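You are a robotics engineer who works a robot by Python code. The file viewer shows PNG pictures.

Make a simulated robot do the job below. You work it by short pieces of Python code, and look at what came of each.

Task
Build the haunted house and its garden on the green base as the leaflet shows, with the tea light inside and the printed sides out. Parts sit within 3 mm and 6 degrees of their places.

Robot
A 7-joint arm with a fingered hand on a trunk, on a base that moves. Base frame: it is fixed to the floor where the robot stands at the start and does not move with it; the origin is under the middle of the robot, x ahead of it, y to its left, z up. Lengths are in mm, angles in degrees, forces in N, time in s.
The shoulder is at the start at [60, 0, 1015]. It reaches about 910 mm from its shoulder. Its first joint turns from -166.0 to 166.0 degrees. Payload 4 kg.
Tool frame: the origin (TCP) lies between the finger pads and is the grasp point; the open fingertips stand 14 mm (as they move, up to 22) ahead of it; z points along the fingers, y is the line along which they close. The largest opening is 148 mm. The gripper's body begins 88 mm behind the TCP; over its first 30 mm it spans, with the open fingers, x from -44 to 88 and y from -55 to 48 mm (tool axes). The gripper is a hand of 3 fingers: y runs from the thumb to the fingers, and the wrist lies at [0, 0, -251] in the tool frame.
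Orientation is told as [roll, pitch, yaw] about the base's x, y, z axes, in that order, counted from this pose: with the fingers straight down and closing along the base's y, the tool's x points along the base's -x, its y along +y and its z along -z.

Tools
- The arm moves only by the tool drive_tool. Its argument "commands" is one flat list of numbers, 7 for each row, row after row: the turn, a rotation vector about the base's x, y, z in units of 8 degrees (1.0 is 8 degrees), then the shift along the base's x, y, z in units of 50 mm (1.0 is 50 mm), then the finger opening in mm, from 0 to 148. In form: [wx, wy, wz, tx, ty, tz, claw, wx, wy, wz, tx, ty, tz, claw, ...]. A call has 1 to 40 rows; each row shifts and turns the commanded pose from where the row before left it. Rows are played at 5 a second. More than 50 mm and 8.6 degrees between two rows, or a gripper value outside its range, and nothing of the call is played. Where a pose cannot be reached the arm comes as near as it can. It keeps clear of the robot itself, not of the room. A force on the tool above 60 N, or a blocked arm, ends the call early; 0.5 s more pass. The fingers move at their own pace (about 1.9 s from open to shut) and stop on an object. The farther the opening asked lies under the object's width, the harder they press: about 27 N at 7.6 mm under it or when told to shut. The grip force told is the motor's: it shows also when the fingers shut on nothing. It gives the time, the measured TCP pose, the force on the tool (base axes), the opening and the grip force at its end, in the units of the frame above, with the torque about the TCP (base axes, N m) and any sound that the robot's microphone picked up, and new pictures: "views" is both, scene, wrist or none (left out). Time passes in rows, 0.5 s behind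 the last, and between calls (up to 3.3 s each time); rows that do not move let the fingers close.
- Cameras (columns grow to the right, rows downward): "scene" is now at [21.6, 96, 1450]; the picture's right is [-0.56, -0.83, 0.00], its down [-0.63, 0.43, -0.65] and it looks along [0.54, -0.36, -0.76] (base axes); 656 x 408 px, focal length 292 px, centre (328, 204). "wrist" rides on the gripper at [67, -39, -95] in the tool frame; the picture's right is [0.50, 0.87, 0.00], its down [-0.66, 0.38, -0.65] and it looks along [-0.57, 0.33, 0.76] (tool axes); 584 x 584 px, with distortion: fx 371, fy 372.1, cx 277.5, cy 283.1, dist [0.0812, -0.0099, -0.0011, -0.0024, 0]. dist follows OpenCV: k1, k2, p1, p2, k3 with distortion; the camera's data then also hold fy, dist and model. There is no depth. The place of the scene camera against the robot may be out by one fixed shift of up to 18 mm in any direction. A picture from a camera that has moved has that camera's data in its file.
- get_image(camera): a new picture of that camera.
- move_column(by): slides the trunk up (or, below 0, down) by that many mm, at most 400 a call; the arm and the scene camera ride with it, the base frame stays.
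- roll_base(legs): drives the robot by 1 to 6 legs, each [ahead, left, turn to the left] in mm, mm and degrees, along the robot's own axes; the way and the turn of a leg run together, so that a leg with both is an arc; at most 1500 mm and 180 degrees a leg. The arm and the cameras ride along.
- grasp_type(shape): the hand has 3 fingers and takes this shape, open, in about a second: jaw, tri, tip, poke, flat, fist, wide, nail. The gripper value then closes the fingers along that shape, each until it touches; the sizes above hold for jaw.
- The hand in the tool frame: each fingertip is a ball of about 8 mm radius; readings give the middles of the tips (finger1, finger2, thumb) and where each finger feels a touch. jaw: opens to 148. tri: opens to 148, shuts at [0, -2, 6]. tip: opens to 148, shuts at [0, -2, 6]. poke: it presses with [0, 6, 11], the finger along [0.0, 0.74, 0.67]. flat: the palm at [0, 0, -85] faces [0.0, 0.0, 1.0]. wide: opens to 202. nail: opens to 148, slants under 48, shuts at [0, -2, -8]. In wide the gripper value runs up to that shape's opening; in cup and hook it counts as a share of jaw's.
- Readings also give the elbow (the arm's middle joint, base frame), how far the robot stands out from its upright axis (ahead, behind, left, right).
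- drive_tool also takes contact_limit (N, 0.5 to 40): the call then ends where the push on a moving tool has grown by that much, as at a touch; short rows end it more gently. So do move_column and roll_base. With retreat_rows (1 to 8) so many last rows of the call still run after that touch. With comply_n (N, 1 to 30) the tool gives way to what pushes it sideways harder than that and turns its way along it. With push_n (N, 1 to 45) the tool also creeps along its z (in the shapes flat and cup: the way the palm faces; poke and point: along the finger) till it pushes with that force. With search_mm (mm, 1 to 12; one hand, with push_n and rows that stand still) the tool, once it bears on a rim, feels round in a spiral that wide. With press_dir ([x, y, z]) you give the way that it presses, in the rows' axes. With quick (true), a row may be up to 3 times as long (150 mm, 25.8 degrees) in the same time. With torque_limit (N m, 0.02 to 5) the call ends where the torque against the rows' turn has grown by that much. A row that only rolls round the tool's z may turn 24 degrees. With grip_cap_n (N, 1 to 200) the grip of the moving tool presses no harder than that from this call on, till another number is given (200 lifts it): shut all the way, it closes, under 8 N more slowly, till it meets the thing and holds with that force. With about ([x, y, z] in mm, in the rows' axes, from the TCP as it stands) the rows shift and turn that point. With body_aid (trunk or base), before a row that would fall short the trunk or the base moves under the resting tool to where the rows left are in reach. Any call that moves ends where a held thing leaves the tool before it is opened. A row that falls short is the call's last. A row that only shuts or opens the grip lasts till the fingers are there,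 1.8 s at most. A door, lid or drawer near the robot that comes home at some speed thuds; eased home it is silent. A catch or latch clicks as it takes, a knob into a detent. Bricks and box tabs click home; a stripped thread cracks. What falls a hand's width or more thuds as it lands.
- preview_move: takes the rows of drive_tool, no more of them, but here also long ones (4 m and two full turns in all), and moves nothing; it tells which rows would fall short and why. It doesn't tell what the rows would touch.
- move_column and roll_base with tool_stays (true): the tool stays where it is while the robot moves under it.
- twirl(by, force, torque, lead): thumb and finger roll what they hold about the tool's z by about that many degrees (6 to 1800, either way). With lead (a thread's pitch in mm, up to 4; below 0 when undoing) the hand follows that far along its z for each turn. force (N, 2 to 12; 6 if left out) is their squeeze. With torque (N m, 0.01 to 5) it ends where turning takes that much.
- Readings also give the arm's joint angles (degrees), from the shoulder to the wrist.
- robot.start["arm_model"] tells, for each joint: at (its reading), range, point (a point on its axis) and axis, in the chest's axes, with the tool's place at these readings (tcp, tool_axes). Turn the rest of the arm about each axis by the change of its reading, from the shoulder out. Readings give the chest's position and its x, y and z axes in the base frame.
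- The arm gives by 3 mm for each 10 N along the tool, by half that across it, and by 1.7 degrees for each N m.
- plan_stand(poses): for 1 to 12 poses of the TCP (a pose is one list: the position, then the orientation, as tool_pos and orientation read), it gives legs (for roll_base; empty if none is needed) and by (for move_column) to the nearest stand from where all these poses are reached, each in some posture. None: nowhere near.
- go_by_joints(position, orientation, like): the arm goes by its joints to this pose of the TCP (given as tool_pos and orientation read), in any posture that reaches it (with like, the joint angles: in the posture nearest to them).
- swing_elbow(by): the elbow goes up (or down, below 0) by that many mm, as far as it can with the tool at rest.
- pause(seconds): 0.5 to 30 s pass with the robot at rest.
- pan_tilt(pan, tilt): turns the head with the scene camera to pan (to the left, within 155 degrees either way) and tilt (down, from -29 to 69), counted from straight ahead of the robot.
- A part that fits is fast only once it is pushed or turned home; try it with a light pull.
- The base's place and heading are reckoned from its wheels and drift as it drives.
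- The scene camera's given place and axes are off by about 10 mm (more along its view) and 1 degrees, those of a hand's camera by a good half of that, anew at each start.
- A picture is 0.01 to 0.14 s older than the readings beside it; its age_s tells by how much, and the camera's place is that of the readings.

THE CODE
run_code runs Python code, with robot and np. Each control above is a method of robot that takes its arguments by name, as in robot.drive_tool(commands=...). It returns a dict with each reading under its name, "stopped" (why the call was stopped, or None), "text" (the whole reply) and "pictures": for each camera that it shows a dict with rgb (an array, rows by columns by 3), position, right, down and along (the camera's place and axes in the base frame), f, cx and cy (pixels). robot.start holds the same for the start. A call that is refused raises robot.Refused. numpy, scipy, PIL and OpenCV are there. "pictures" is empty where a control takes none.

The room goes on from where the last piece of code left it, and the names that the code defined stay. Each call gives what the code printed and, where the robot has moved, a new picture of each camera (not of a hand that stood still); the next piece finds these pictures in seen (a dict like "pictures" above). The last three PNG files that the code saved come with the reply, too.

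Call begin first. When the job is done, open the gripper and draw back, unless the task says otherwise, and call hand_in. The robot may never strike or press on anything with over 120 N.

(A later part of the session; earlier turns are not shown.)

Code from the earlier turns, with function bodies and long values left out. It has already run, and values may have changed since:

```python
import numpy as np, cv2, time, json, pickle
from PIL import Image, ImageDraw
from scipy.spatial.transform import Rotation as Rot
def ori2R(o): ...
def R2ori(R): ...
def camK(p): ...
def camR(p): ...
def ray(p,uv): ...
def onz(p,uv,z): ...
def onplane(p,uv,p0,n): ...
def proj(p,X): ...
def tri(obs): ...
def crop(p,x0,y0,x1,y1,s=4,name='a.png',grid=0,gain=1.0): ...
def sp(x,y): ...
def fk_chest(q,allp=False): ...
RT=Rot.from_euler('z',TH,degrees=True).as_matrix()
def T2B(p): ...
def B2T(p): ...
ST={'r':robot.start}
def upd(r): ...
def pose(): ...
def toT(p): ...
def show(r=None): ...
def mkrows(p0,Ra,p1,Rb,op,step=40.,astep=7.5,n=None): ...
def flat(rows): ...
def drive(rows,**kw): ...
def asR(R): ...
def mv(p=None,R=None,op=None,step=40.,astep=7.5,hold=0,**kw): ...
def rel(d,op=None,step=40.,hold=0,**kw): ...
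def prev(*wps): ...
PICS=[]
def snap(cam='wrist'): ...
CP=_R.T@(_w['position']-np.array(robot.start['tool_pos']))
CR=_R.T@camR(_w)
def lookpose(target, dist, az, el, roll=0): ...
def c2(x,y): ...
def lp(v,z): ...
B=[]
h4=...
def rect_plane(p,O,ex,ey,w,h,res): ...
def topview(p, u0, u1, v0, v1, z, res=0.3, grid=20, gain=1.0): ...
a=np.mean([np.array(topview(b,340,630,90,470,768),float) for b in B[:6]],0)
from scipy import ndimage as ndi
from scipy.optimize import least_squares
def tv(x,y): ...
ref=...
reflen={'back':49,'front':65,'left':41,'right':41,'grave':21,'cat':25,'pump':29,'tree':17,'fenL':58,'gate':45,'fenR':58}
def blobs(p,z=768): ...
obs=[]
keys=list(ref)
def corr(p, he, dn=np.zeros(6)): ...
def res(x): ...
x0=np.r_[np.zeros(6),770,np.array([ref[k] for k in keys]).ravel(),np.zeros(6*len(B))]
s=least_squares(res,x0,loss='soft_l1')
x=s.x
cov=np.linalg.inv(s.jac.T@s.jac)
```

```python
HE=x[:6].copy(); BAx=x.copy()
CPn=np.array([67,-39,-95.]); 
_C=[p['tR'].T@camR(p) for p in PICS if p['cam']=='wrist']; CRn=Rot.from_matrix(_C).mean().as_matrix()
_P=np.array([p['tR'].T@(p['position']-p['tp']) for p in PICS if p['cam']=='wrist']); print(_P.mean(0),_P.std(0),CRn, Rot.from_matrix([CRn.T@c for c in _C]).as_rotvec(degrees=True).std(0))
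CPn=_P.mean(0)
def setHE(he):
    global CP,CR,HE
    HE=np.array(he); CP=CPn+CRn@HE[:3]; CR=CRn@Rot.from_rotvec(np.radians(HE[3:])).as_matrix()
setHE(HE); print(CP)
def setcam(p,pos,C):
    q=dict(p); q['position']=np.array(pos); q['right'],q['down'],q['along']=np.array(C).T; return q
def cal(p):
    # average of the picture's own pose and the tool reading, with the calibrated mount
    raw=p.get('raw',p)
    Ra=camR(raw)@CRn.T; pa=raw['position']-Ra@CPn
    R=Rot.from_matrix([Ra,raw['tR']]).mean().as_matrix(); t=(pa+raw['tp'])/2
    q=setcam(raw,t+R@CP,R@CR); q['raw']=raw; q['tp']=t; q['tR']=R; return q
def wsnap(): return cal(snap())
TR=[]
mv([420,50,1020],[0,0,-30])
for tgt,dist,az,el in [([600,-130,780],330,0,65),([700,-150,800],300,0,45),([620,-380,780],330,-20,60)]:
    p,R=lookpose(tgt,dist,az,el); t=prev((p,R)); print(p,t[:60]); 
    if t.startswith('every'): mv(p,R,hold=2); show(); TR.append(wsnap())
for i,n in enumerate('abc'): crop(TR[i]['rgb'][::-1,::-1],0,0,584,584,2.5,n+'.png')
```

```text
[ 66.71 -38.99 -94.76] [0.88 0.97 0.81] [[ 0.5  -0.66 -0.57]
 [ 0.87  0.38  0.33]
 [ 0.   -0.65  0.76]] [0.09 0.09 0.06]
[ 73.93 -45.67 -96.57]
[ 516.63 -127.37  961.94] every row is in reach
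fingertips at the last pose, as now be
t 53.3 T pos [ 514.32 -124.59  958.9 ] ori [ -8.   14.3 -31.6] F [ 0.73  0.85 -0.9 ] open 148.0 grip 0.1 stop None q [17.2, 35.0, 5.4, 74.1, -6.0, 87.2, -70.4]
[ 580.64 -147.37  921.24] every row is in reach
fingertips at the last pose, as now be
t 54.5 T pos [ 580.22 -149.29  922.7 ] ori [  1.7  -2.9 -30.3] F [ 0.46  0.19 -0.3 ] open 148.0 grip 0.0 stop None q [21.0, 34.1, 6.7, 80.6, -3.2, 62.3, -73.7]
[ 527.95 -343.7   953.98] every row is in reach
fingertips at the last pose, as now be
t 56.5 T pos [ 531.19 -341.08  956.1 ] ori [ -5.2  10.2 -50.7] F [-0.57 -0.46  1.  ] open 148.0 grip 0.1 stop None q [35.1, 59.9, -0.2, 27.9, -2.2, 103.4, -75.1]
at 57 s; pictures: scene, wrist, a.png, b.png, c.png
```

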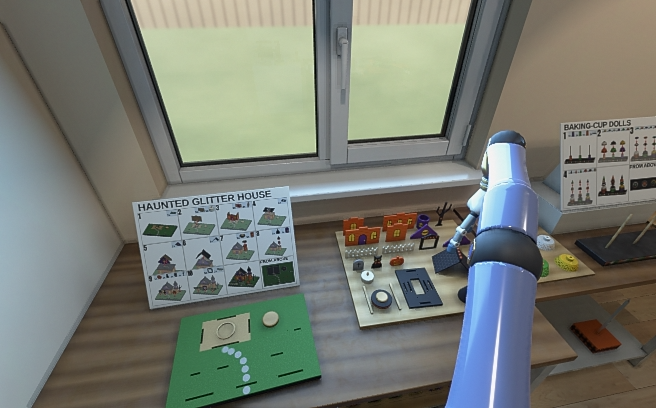

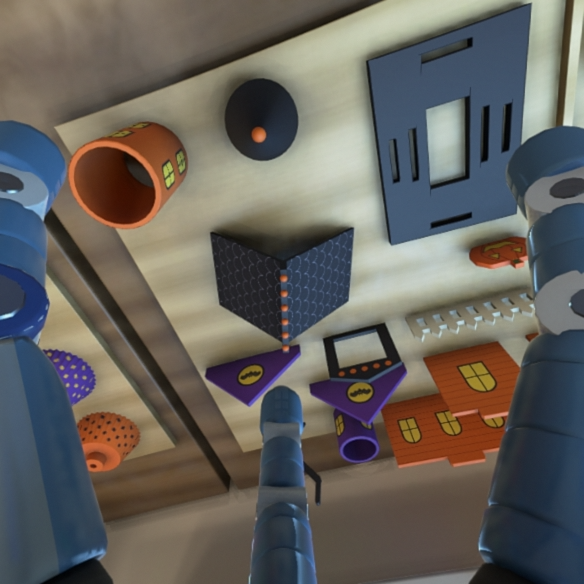

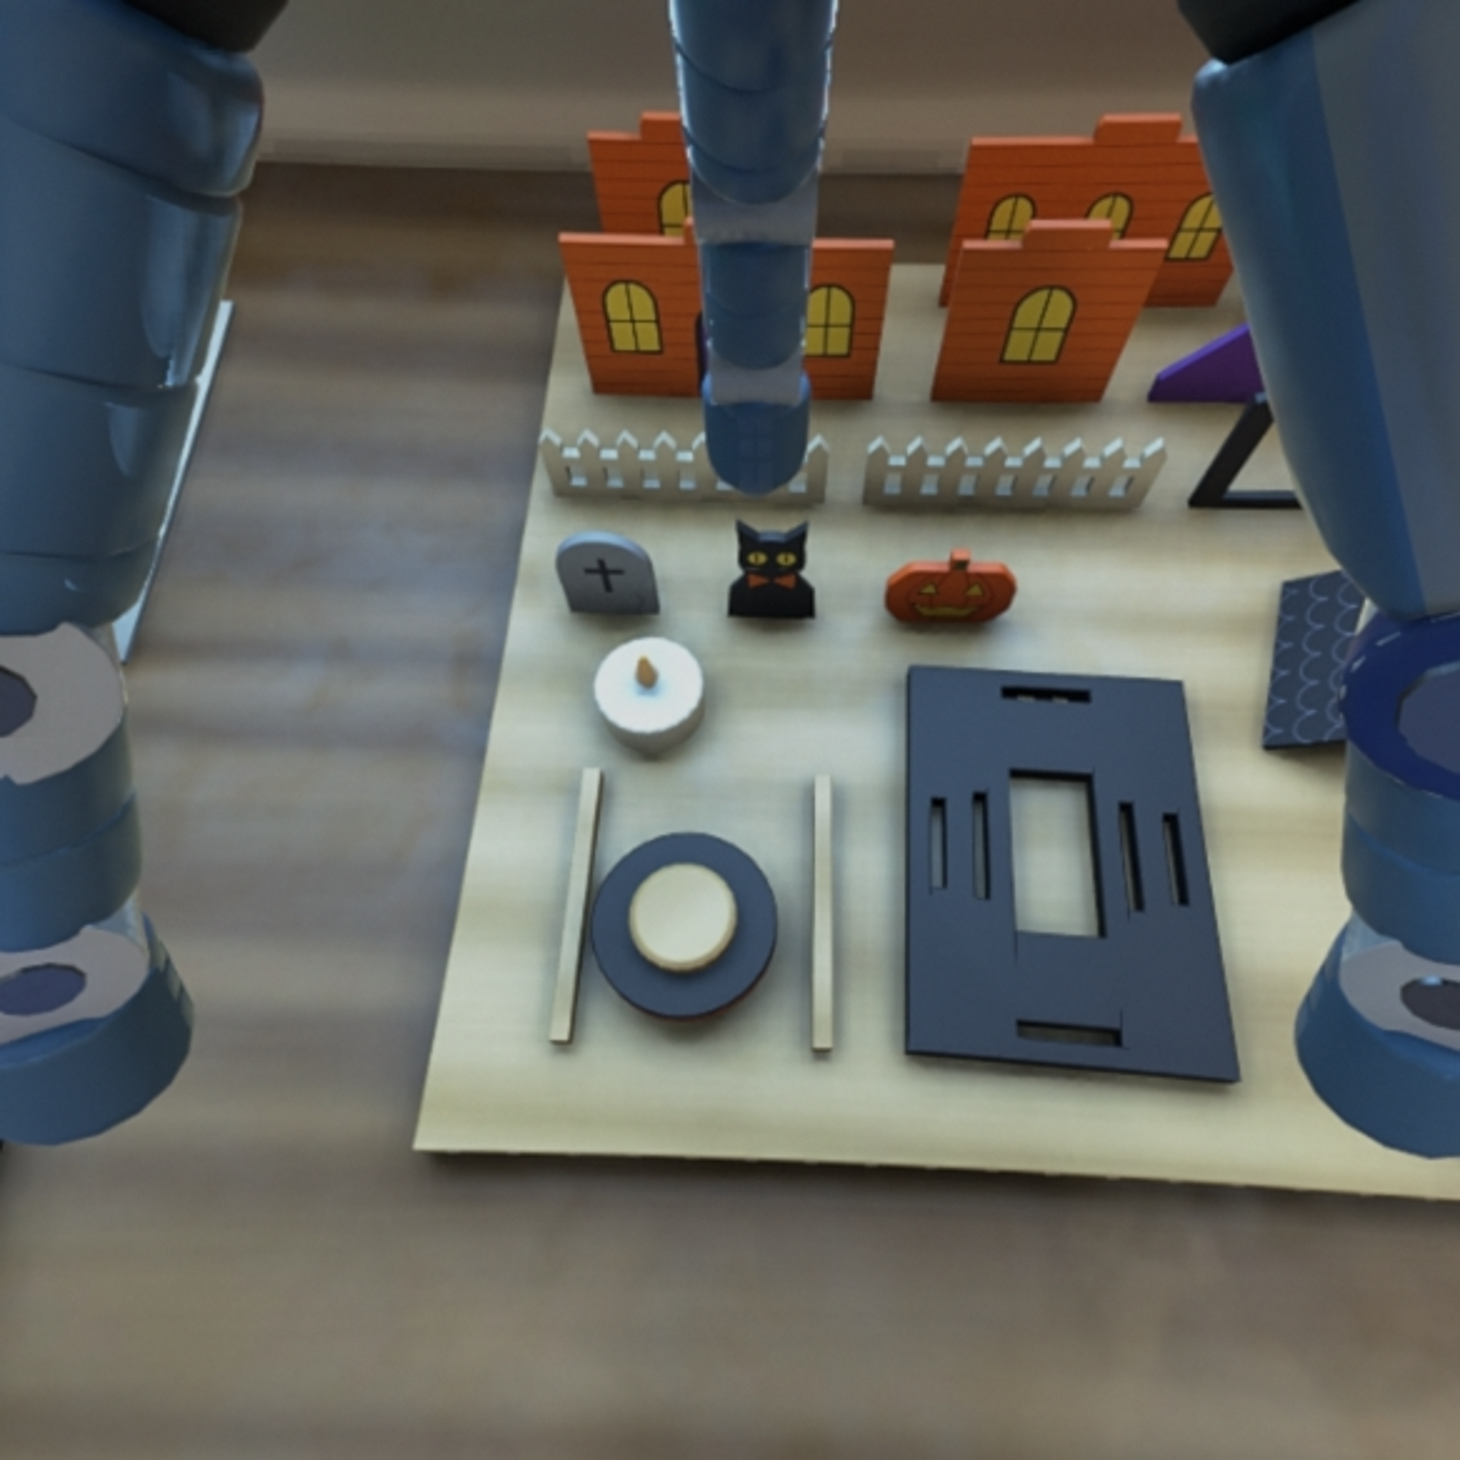

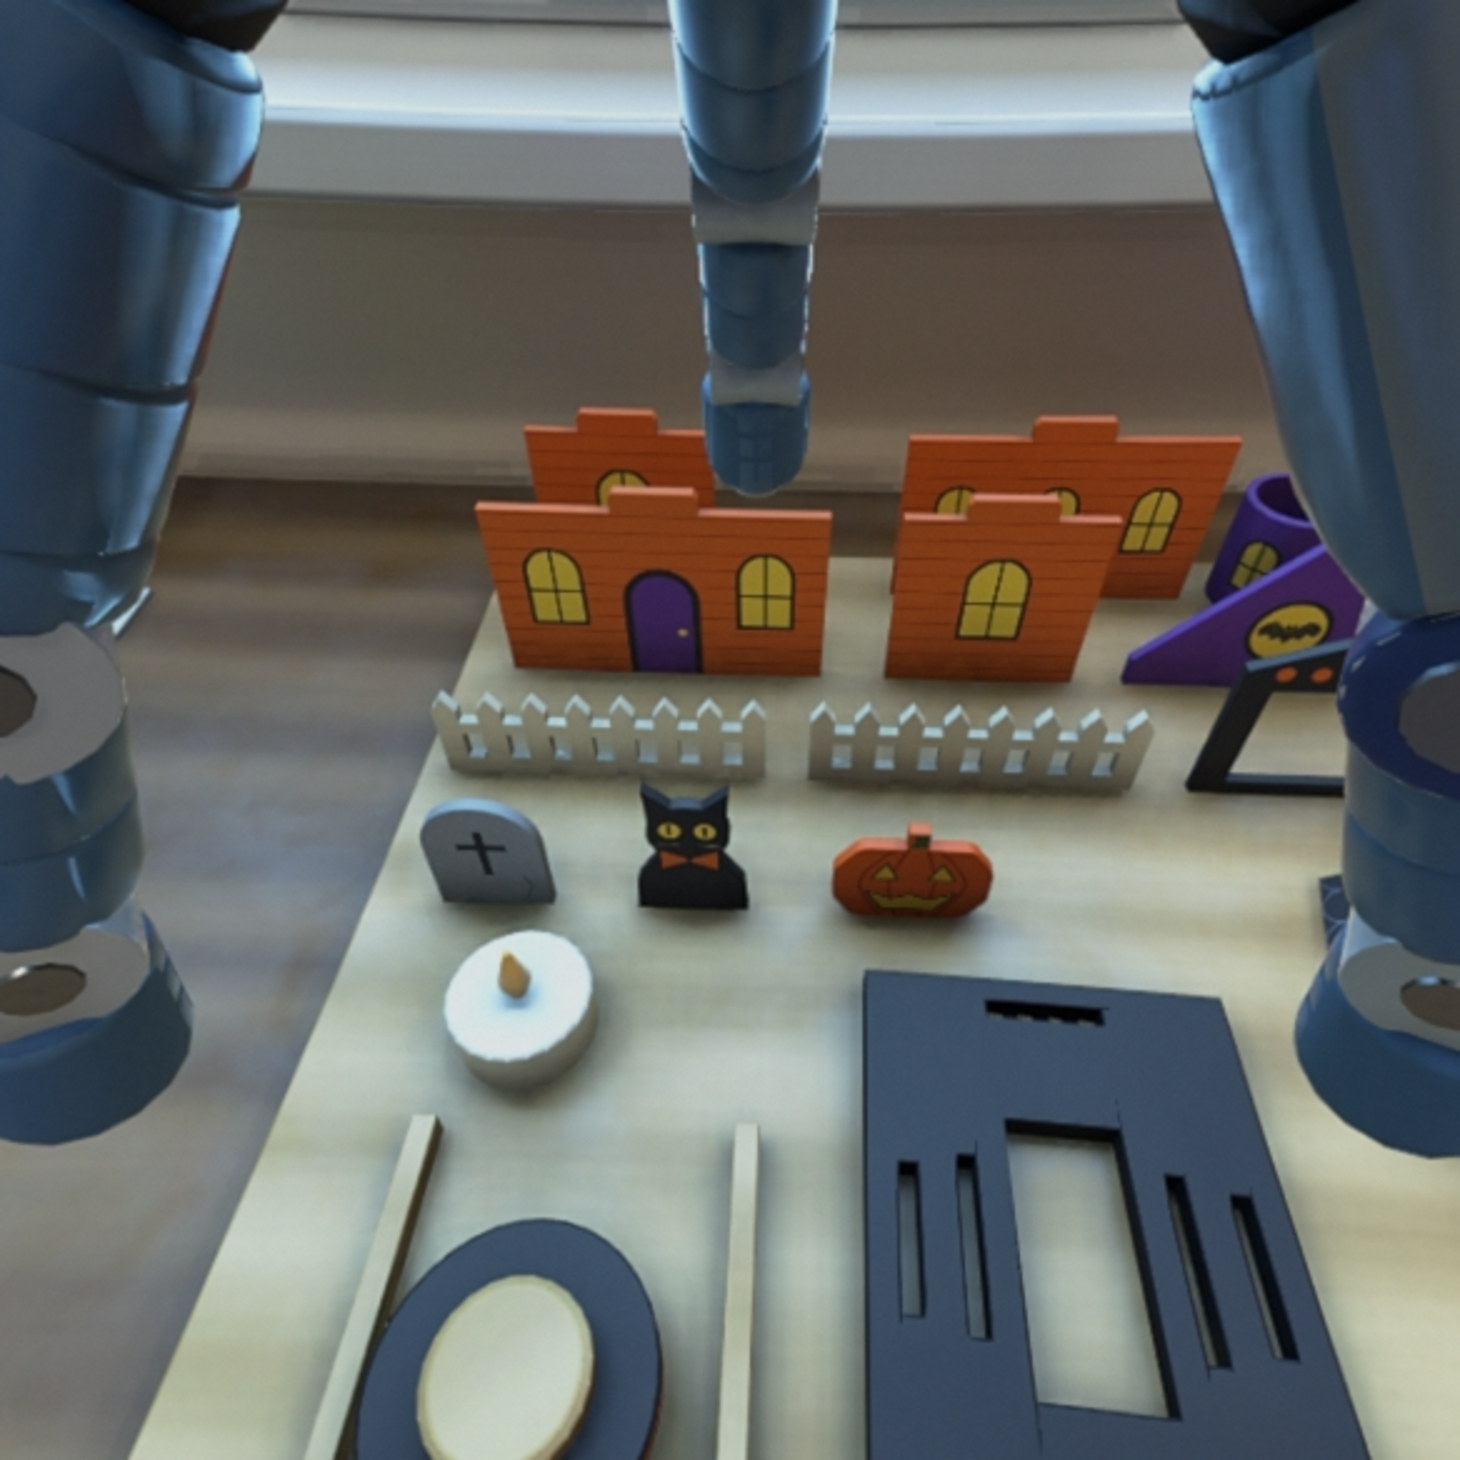

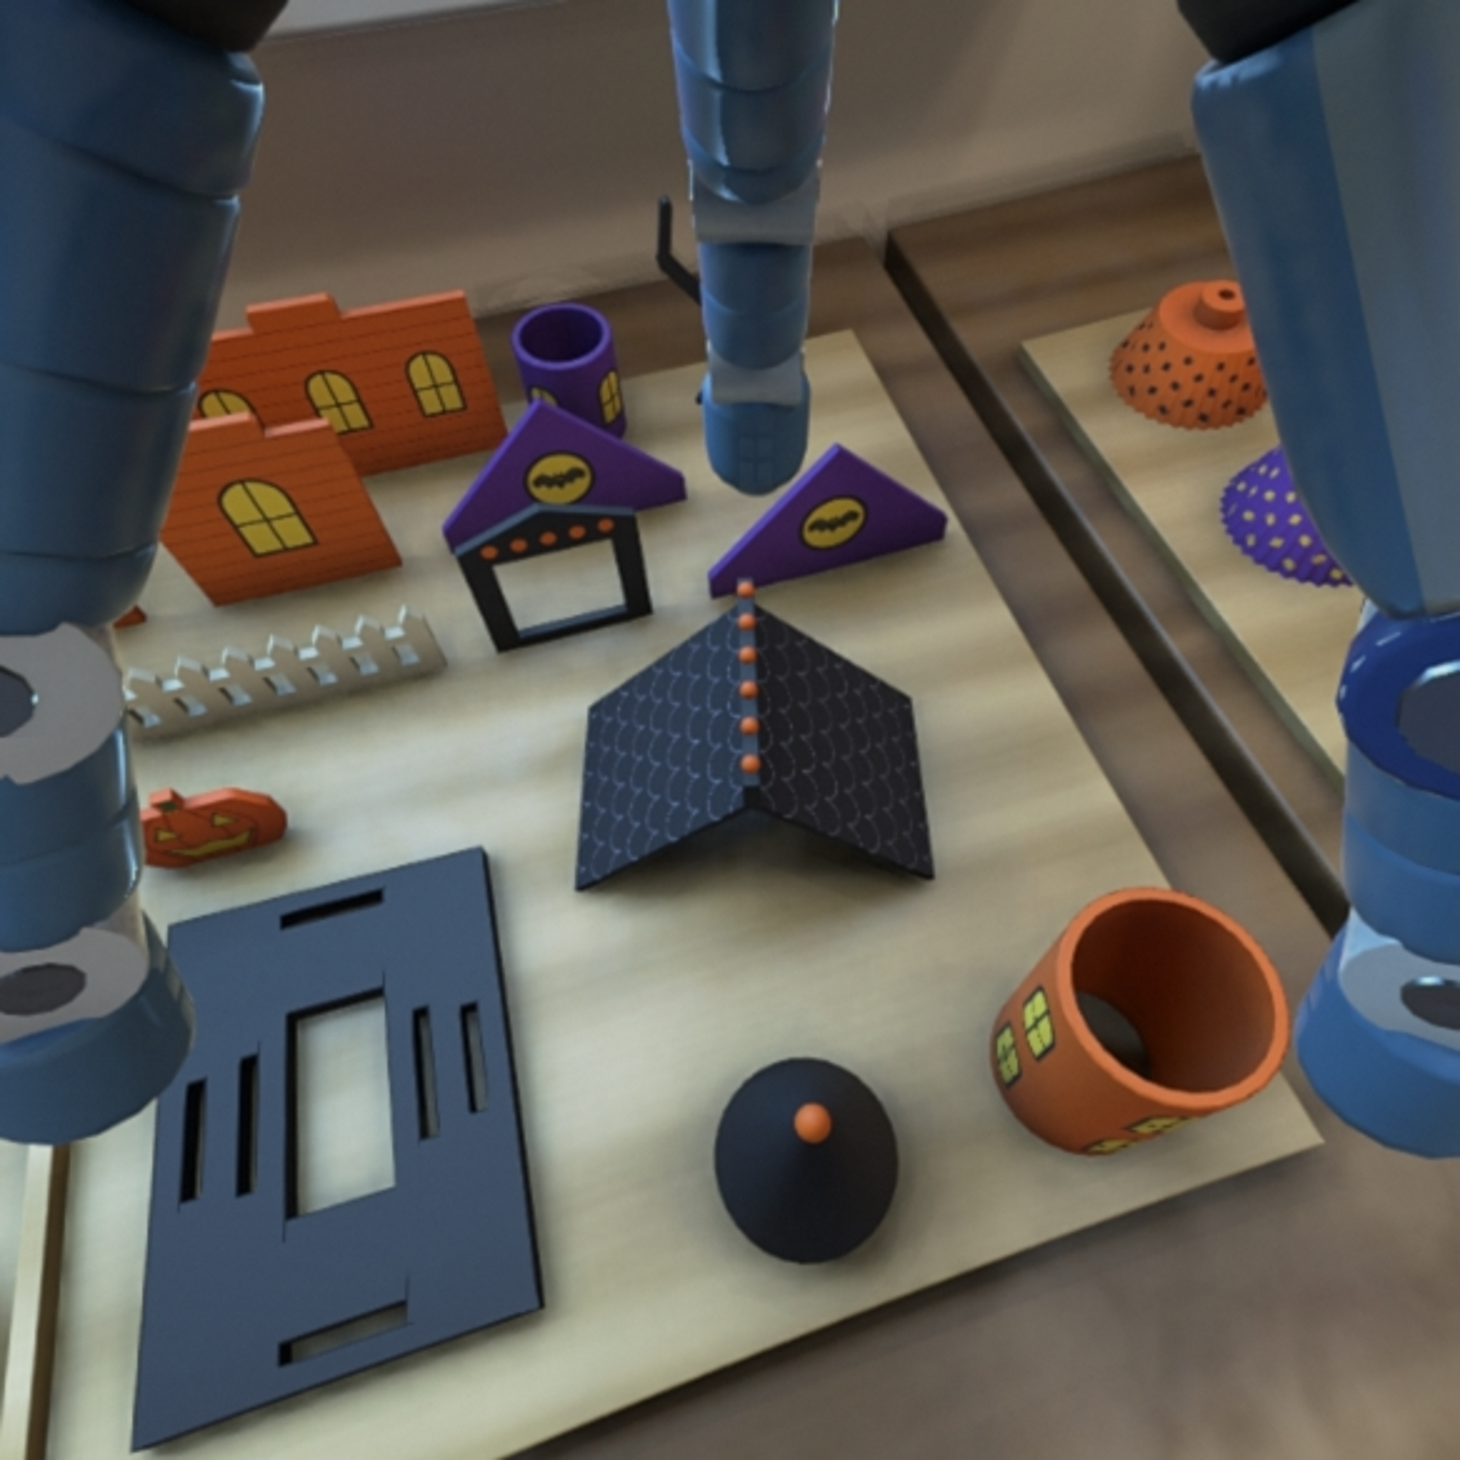

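```python
def f25(x,y): return (583-(x/2.5-0.5),583-(y/2.5-0.5))
a,b,c=TR
for n,o in [('front TL',[(a,(559,237)),(b,(476,507))]),('front TR',[(a,(894,244)),(b,(832,516))]),('front BL',[(a,(593,392)),(b,(515,667))]),('front BR',[(a,(873,399)),(b,(821,675))]),
 ('side1 BL',[(a,(932,399)),(b,(886,677)),(c,(217,604))]),('side1 BR',[(a,(1103,403)),(b,(1072,681)),(c,(402,564))]),('side1 TR',[(a,(1166,243)),(b,(1122,521)),(c,(328,422))]),
 ('side2 TL',[(a,(587,135)),(b,(524,430))]),('back TL',[(a,(971,142)),(b,(909,439))]),('back TR',[(b,(1242,441)),(c,(464,294))]),('back BR',[(a,(1216,307)),(b,(1178,598)),(c,(507,436))]),
 ('ceil FL',[(a,(909,666)),(b,(866,970)),(c,(169,927))]),('ceil FR',[(a,(1183,681)),(b,(1220,998)),(c,(482,848))]),('ceil NR',[(a,(1239,1078)),(c,(539,1306))]),('ceil NL',[(a,(906,1050)),(c,(133,1447))]),
 ('gable1 BL',[(a,(1148,402)),(b,(1122,683))]),('gate BL',[(a,(1189,506)),(b,(1187,791)),(c,(499,650))]),('flame',[(a,(643,657)),(b,(508,953))]),('cat BL',[(a,(728,616)),(b,(639,908))])]:
    print(n,tri([(p,f25(*uv)) for p,uv in o]))
```

```text
front TL (array([767.22, -55.18, 847.23]), [0.06, 0.06])
front TR (array([ 762.24, -174.34,  847.93]), [0.27, 0.27])
front BL (array([766.48, -55.16, 778.24]), [0.12, 0.12])
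front BR (array([ 757.11, -173.76,  783.  ]), [0.25, 0.25])
side1 BL (array([ 762.18, -199.49,  777.61]), [0.25, 0.28, 0.07])
side1 BR (array([ 757.05, -269.38,  779.53]), [0.82, 0.78, 0.13])
side1 TR (array([ 760.21, -269.06,  846.83]), [0.6, 0.59, 0.21])
side2 TL (array([821.7 , -61.46, 847.2 ]), [0.09, 0.09])
back TL (array([ 812.64, -205.06,  849.27]), [0.16, 0.16])
back TR (array([ 811.92, -325.32,  847.27]), [0.24, 0.24])
back BR (array([ 810.52, -324.58,  780.19]), [1.86, 0.41, 2.24])
ceil FL (array([ 628.12, -180.55,  784.8 ]), [0.47, 0.72, 0.48])
ceil FR (array([ 621.06, -275.39,  784.86]), [0.09, 0.72, 0.68])
ceil NR (array([ 489.38, -265.34,  783.79]), [0.39, 0.39])
ceil NL (array([ 496.61, -169.95,  782.79]), [0.24, 0.24])
gable1 BL (array([ 747.06, -282.72,  788.28]), [0.05, 0.05])
gate BL (array([ 705.05, -296.48,  776.07]), [0.19, 0.19, 0.02])
flame (array([617.9 , -87.56, 809.57]), [0.29, 0.29])
cat BL (array([ 655.21, -114.01,  776.39]), [0.06, 0.06])
at 57 s; pictures: none, as the robot has not moved
```

```python
def Bpose(p,o): return [float(x) for x in T2B(p)]+[float(x) for x in R2ori(RT@asR(o))]
for u,v in [(700,-100),(765,-115),(790,-100),(822,-97),(812,-265),(812,-400)]:
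    for o in ([0,0,90],):
        r=robot.plan_stand(poses=[Bpose([u,v,835],o)]); print(u,v,o,r['text'])
mv([420,-150,1020],[0,0,-30])
p,R=lookpose([290,0,500],560,110,68); print(p,R2ori(R),prev((p,R)))
```

```text
700 -100 [0, 0, 90] legs: None
by: None
765 -115 [0, 0, 90] legs: None
by: None
790 -100 [0, 0, 90] legs: None
by: None
822 -97 [0, 0, 90] legs: None
by: None
812 -265 [0, 0, 90] legs: None
by: None
812 -400 [0, 0, 90] legs: None
by: None
[ 342.22 -151.15  899.3 ] [-9.8  16.82 78.12] every row is in reach
fingertips at the last pose, as now bent (base frame): [[182.0, -310.0, 908.0], [259.0, -199.0, 865.0], [324.0, -319.0, 906.0]]
at 58 s; pictures: scene, wrist
```

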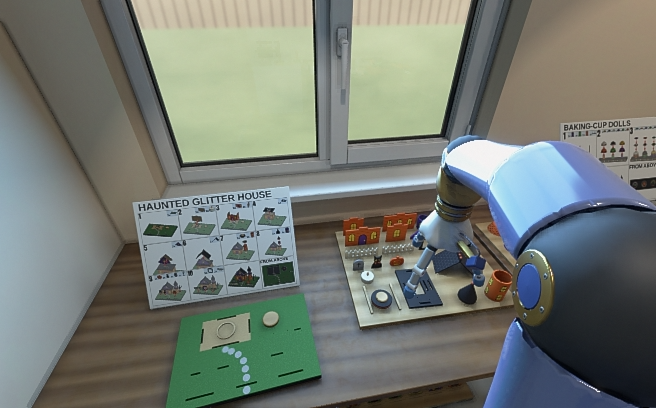

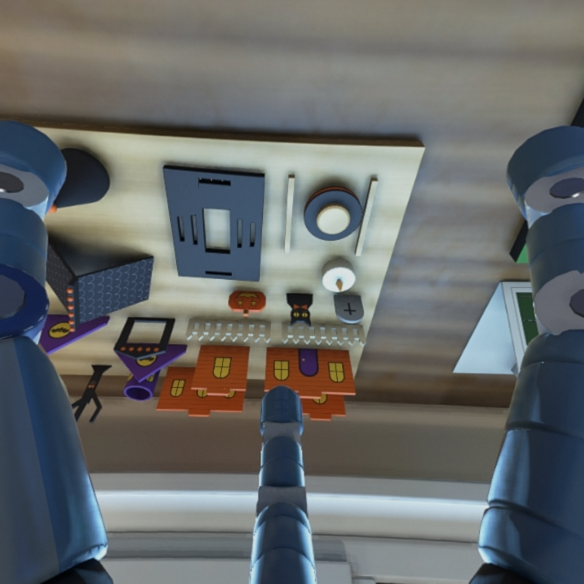

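```python
G=[]
mv([260,-400,1000],[0,0,20])
for tgt,dist,az,el in [([270,0,500],650,90,40),([270,0,400],750,75,50)]:
    p,R=lookpose(tgt,dist,az,el); t=prev((p,R)); print(p,R2ori(R),t[:200]); 
    if t.startswith('every'): mv(p,R,hold=2); show(); G.append(wsnap())
for i,n in enumerate('ab'[:len(G)]): crop(G[i]['rgb'][::-1,::-1],0,0,584,584,2,n+'.png',gain=1.5)
```

```text
[ 267.37 -397.58  835.35] [ 4.68 -7.24 59.36] every row is in reach
fingertips at the last pose, as now bent (base frame): [[14.0, -478.0, 827.0], [127.0, -394.0, 845.0], [144.0, -534.0, 827.0]]
t 62.2 T pos [ 268.69 -394.76  837.1 ] ori [ 4.3 -7.3 59.2] F [-0.96 -0.3  -0.3 ] open 148.0 grip 0.1 stop None q [110.6, 60.1, 73.2, 98.9, -53.1, 74.2, -172.8]
[ 164.56 -383.36  875.9 ] [-0.4   1.38 44.62] every row is in reach
fingertips at the last pose, as now bent (base frame): [[-78.0, -406.0, 874.0], [54.0, -354.0, 870.0], [34.0, -494.0, 873.0]]
t 63.2 T pos [ 169.79 -384.21  875.1 ] ori [-0.6  1.8 44.7] F [ 0.47 -0.34  0.1 ] open 148.0 grip 0.1 stop None q [132.4, 46.4, 80.2, 116.6, -53.8, 65.1, -162.1]
at 63 s; pictures: scene, wrist, a.png, b.png
```

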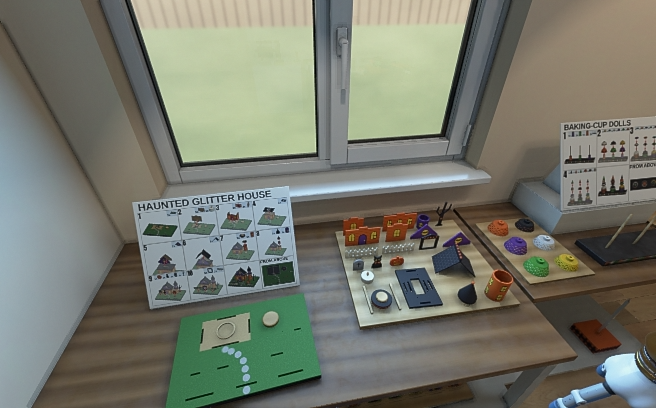

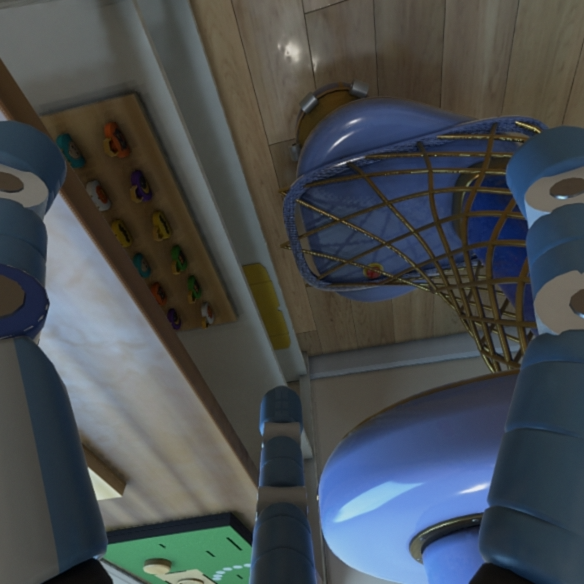

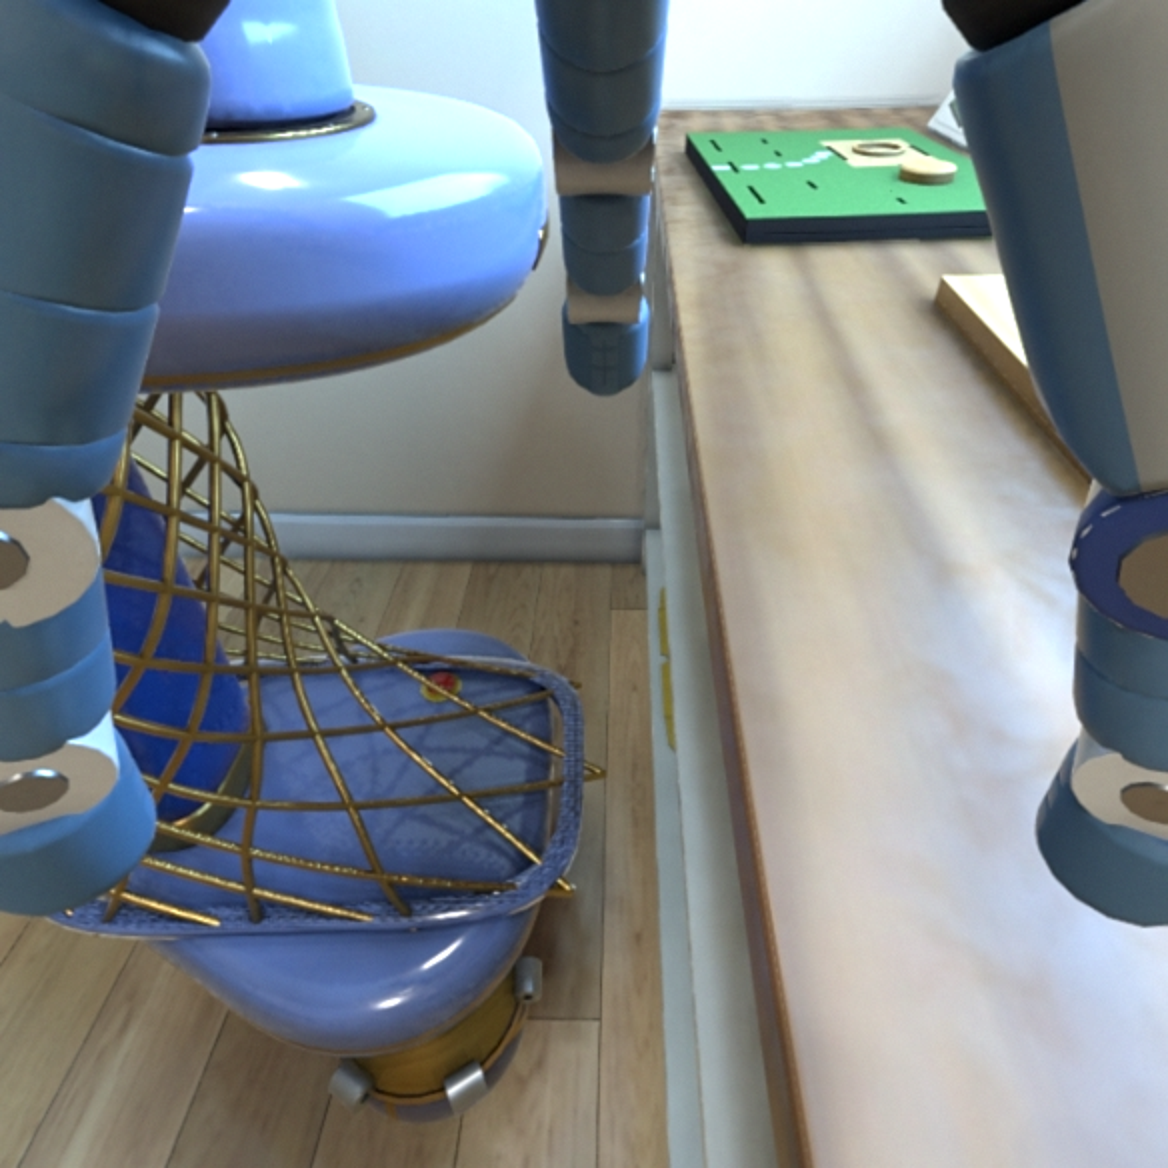

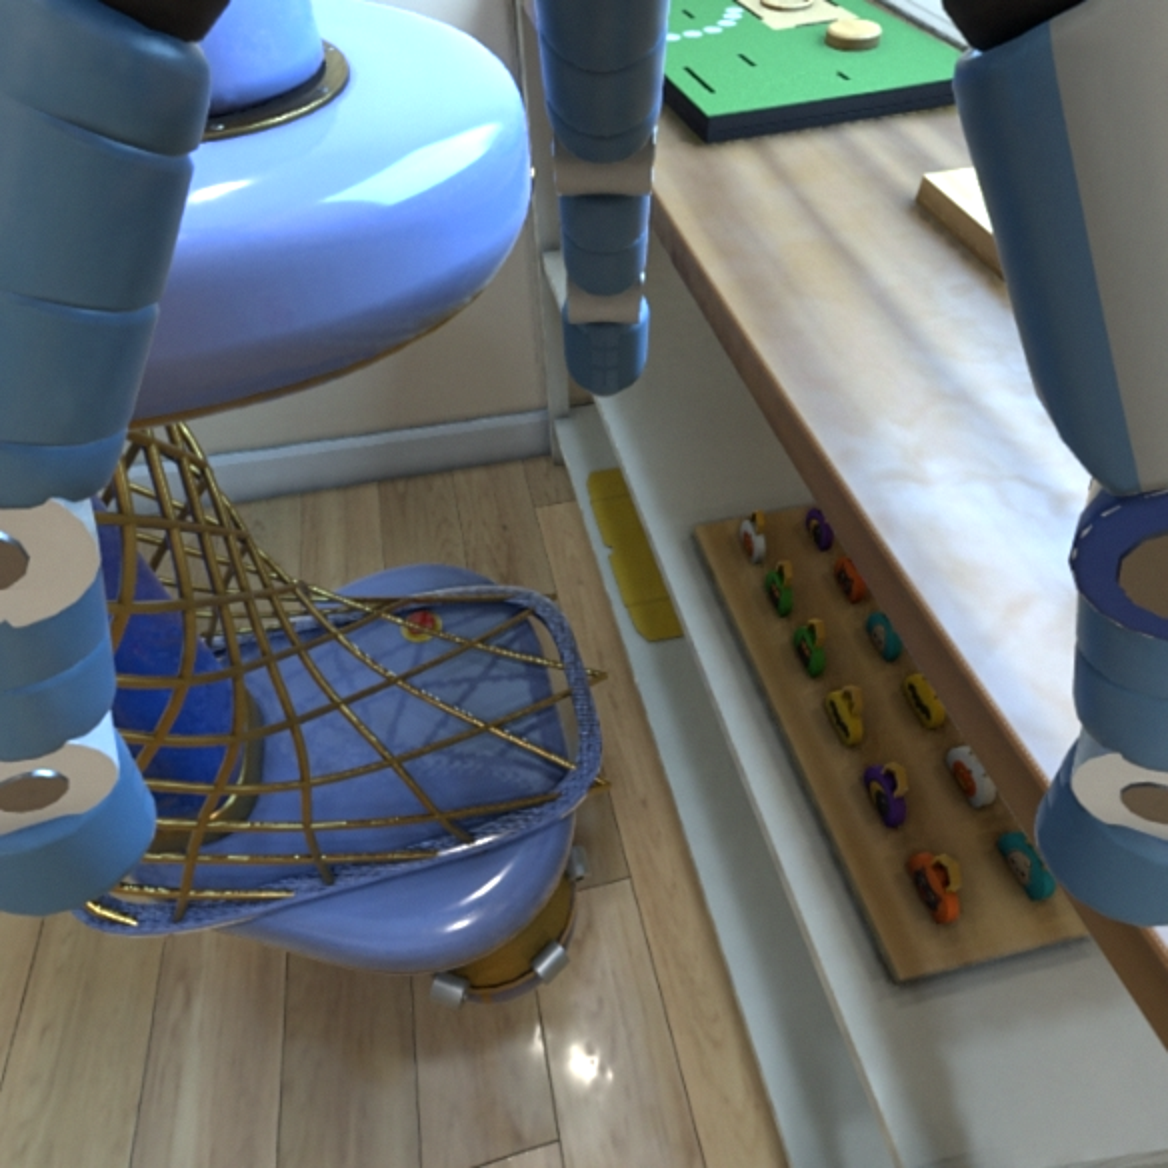

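```python
def f2(x,y): return (583-(x/2-0.5),583-(y/2-0.5))
def line2(pa,a1,a2,pb,b1,b2,vs=(-200,0,200)):
    def pl(p,u1,u2):
        o,d1=ray(p,u1);_,d2=ray(p,u2);n=np.cross(d1,d2);return n,n@o
    n1,c1=pl(pa,a1,a2);n2,c2=pl(pb,b1,b2)
    return [np.linalg.solve(np.array([n1,n2,[0,1,0]]),[c1,c2,v]) for v in vs]
g0,g1=G
print('table edge',line2(g0,f2(672,330),f2(808,1160),g1,f2(660,200),f2(1040,780)))
print('upper shelf',line2(g0,f2(655,375),f2(705,1160),g1,f2(600,410),f2(895,1160)))
print('lower shelf',line2(g0,f2(647,535),f2(667,1160),g1,f2(557,425),f2(790,1160)))
for n,a_,b_ in [('spike',(605,772),(606,676)),('spike2',(572,888),(608,783)),('estop',(443,685),(422,622)),('roller',(465,1087),(549,963)),('roller2',(528,978),(578,862)),('roller3',(348,1083),(450,990))]:
    print(n,tri([(g0,f2(*a_)),(g1,f2(*b_))]))
print(ST['r']['text'])
```

```text
table edge [array([ 306.44, -200.  ,  764.4 ]), array([306.2 ,   0.  , 770.91]), array([305.96, 200.  , 777.41])]
upper shelf [array([ 329.65, -200.  ,  403.37]), array([334.58,   0.  , 398.91]), array([339.51, 200.  , 394.45])]
lower shelf [array([ 325.25, -200.  ,  120.38]), array([330.11,   0.  , 117.06]), array([334.98, 200.  , 113.74])]
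spike (array([268.64,   0.62, 258.78]), [0.66, 0.66])
spike2 (array([ 237.91, -124.33,  249.62]), [0.19, 0.19])
estop (array([ 69.77, 140.13, 249.44]), [1.52, 1.52])
roller (array([ 142.11, -245.21,  131.82]), [0.7, 0.7])
roller2 (array([ 193.38, -160.54,  150.74]), [1.45, 1.45])
roller3 (array([  44.82, -250.71,  163.47]), [0.31, 0.31])
t: 63.2
tool_pos: [6.9, -420.0, 875.1]
orientation: [-0.6, 1.8, 21.8]
force: [0.3, -0.5, 0.1]
mean force: [-0.13, 0.77, 0.35]
torque: [0.0, 0.04, -0.03]
opening: 148.0
finger_force: 0.1
shape: jaw
fingertips: [[71.6, 41.0, 6.0], [-71.6, 41.2, 5.7], [-0.1, -81.6, 5.8]]
joint angles: [132.4, 46.4, 80.2, 116.6, -53.8, 65.1, -162.1]
elbow: [-153.2, -160.1, 1241.9]
joints allow a turn about the tool's z of: [360.0, -20.0]
trunk travel left (down, up): [-450.0, 140.0]
robot x, y, heading: [0.3, 2.5, -23.0]
stands out: [261.0, 324.0, 323.0, 487.0]
chest position: [0.1, -0.9, 1014.5]
chest axes: [[0.9224, -0.3863, 0.0], [0.3863, 0.9224, 0.0002], [-0.0001, -0.0002, 1.0]]
head pan, tilt: [-10.0, 35.1]
at 63 s; pictures: none, as the robot has not moved
```

```python
mv([300,-330,1000],[0,0,0]); show()
mv([450,0,1000],[0,0,-90]); show(); print(ST['r']['elbow'])
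ims=[]
for sh in ['jaw','tri','tip','nail']:
    upd(robot.grasp_type(shape=sh))
    for op in [110,60,35,15,0]:
        r=rel([0,0,0],op=op); print(sh,op,r['opening'],r['finger_force'],r['fingertips'])
        if op in(35,0): ims.append(snap()['rgb'])
Image.fromarray(np.vstack([np.hstack([cv2.resize(b,(400,400)) for b in ims[i::2]]) for i in range(2)])).save('a.png')
```

```text
t 64.9 T pos [ 298.05 -328.84 1004.3 ] ori [ 0.1 -0.2 -0.2] F [1.45 0.18 0.1 ] open 148.0 grip 0.1 stop None q [115.9, 29.2, 81.6, 102.4, -29.9, 74.9, -116.7]
t 67.7 T pos [444.    -1.55 996.4 ] ori [ -0.4  -0.1 -89.9] F [-0.05 -0.13 -0.4 ] open 148.0 grip 0.1 stop None q [58.0, 14.4, 66.4, 107.1, -14.3, 68.0, 13.4]
[104.8, -114.3, 1338.5]
jaw 110 106.3 0.1 [[54.6, 31.5, 5.6], [-54.5, 31.4, 6.2], [-0.1, -64.0, 5.8]]
jaw 60 60.7 0.0 [[31.9, 18.7, 5.8], [-32.9, 19.2, 5.7], [0.0, -38.8, 6.5]]
jaw 35 33.4 0.0 [[21.5, 12.7, 5.6], [-20.7, 12.2, 6.1], [0.3, -25.0, 5.9]]
jaw 15 15.1 0.1 [[11.3, 6.5, 4.6], [-11.2, 6.3, 4.3], [0.2, -14.3, 5.1]]
jaw 0 0.0 27.1 [[4.8, 3.4, 5.7], [-4.5, 3.5, 7.4], [-0.5, -6.2, 5.4]]
tri 110 104.8 0.1 [[53.7, 30.9, 5.9], [-54.0, 31.5, 5.8], [0.0, -63.2, 6.4]]
tri 60 59.5 0.1 [[32.1, 19.3, 6.4], [-31.2, 17.7, 6.3], [0.4, -37.5, 6.8]]
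tri 35 33.9 0.1 [[21.4, 12.5, 6.2], [-20.9, 12.1, 6.1], [0.6, -25.4, 5.7]]
tri 15 14.8 0.1 [[11.4, 6.5, 4.3], [-11.1, 6.4, 4.9], [-0.6, -12.7, 5.2]]
tri 0 0.0 26.7 [[4.9, 3.7, 5.7], [-6.0, 4.2, 5.5], [0.5, -6.1, 6.4]]
tip 110 104.3 0.0 [[53.1, 29.5, 5.5], [-52.1, 30.8, 6.0], [-0.1, -63.2, 6.3]]
tip 60 60.8 0.1 [[31.6, 18.9, 5.8], [-32.0, 18.5, 5.9], [-0.3, -38.4, 5.9]]
tip 35 33.1 0.0 [[20.2, 11.5, 4.2], [-18.5, 10.4, 4.2], [-0.1, -23.1, 4.5]]
tip 15 14.8 0.0 [[13.4, 7.2, 5.9], [-12.5, 8.2, 5.8], [0.5, -16.1, 5.7]]
tip 0 0.0 27.1 [[4.2, 3.1, 6.2], [-5.4, 3.3, 5.4], [0.5, -7.4, 5.4]]
nail 110 108.5 0.0 [[52.6, 30.2, 6.3], [-53.1, 30.7, 6.6], [0.2, -63.4, 5.9]]
nail 60 58.5 0.0 [[27.7, 16.1, -1.6], [-28.0, 16.9, -1.4], [-0.3, -35.4, -1.7]]
nail 35 36.1 0.1 [[22.1, 12.7, -7.6], [-22.1, 12.9, -8.0], [0.2, -25.3, -7.5]]
nail 15 14.3 0.0 [[11.7, 7.3, -8.7], [-12.0, 7.5, -9.3], [0.2, -14.7, -9.0]]
nail 0 0.0 27.1 [[6.8, 3.5, -6.7], [-5.4, 4.3, -7.3], [0.3, -7.0, -6.4]]
at 99 s; pictures: scene, wrist, a.png
```

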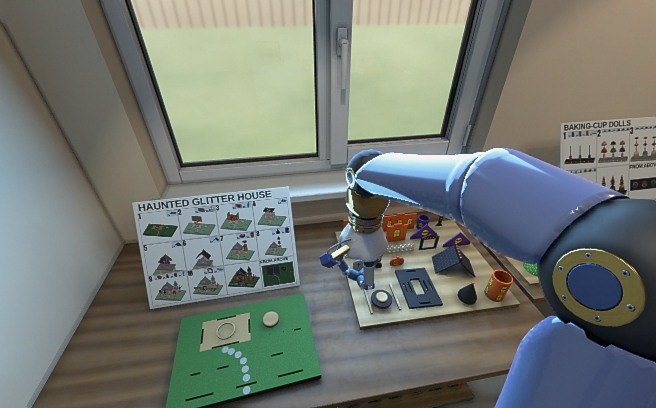

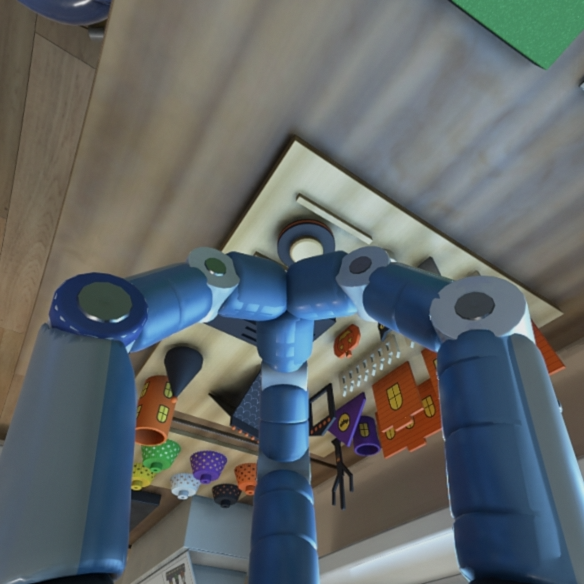

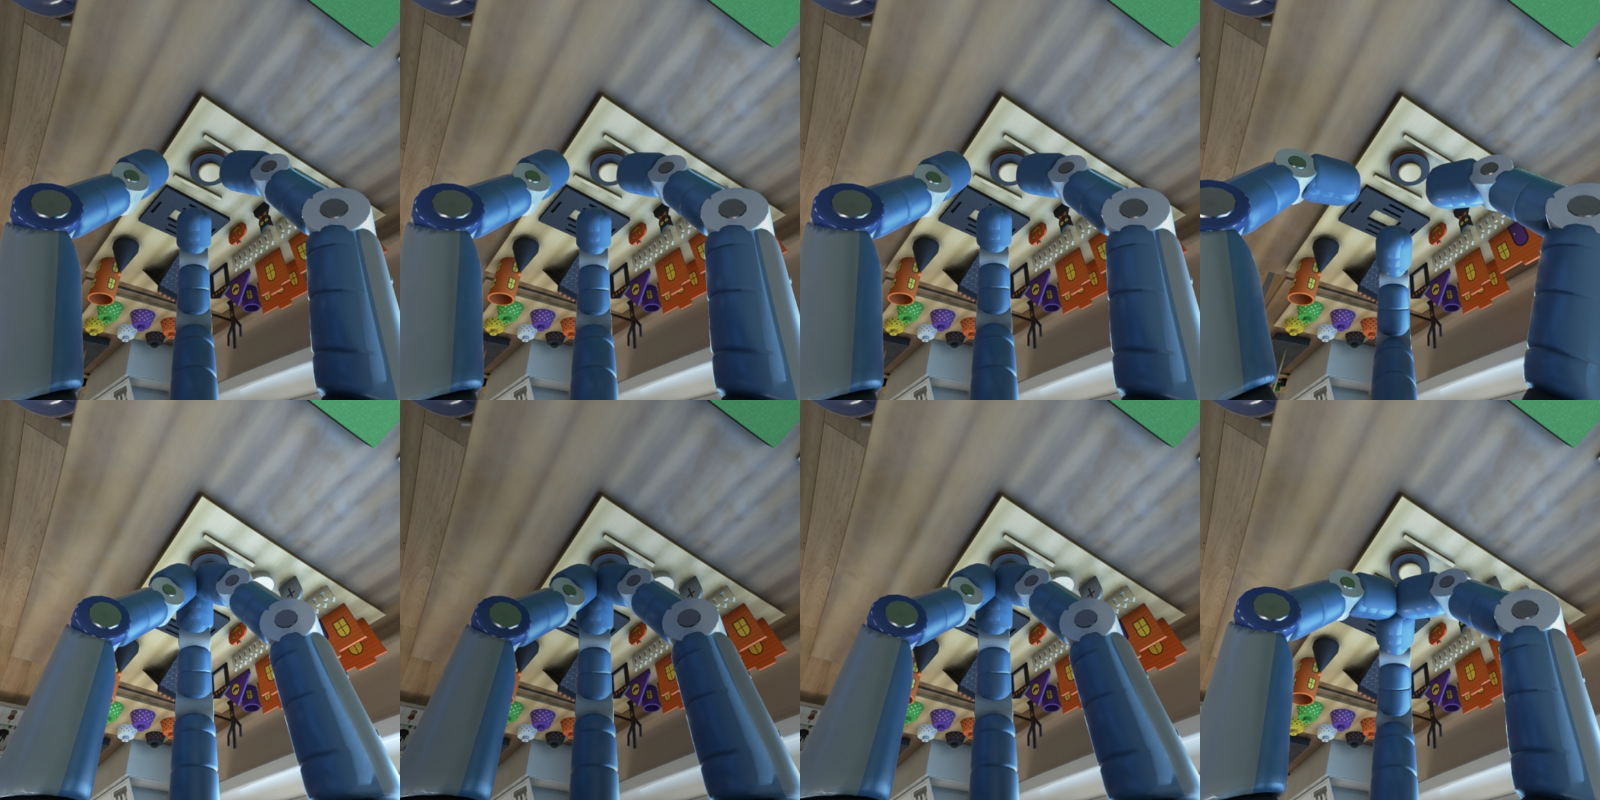

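```python
upd(robot.grasp_type(shape='jaw'))
FP={}
for op in [60,30,10]:
    r=rel([0,0,0],op=op,hold=3); print(op,r['opening'],r['fingertips']); FP[op]=wsnap()
def toolcam(p): return setcam(p,CP,CR)
def side(p):  # picture laid on the thumb's side plane x=9
    a=rect_plane(toolcam(p),[9,-80,-70],[0,1,0],[0,0,1],100,100,0.2); im=Image.fromarray(a); d=ImageDraw.Draw(im)
    for k in range(0,101,10):
        d.line([(k*5,0),(k*5,500)],fill=(255,255,0) if k==80 else (120,120,0)); d.text((k*5+2,2),str(k-80)); d.line([(0,k*5),(500,k*5)],fill=(255,255,0) if k==70 else (120,120,0)); d.text((2,k*5+2),str(k-70))
    return np.array(im)
Image.fromarray(np.hstack([side(FP[o]) for o in FP])).save('a.png')
crop(FP[10],130,180,430,420,5,'b.png',grid=20,gain=1.3)
print(proj(toolcam(FP[10]),np.array(r['fingertips'])))
```

```text
60 60.0 [[33.6, 19.5, 5.9], [-33.5, 18.8, 5.9], [0.2, -37.8, 5.6]]
30 30.6 [[19.3, 10.8, 5.0], [-20.1, 11.6, 5.9], [-0.8, -24.4, 4.9]]
10 9.0 [[10.8, 6.2, 5.4], [-10.9, 5.8, 5.9], [-0.1, -13.2, 5.8]]
[[316.02 263.48]
 [283.12 300.55]
 [252.41 261.61]]
at 107 s; pictures: scene, wrist, a.png, b.png
```

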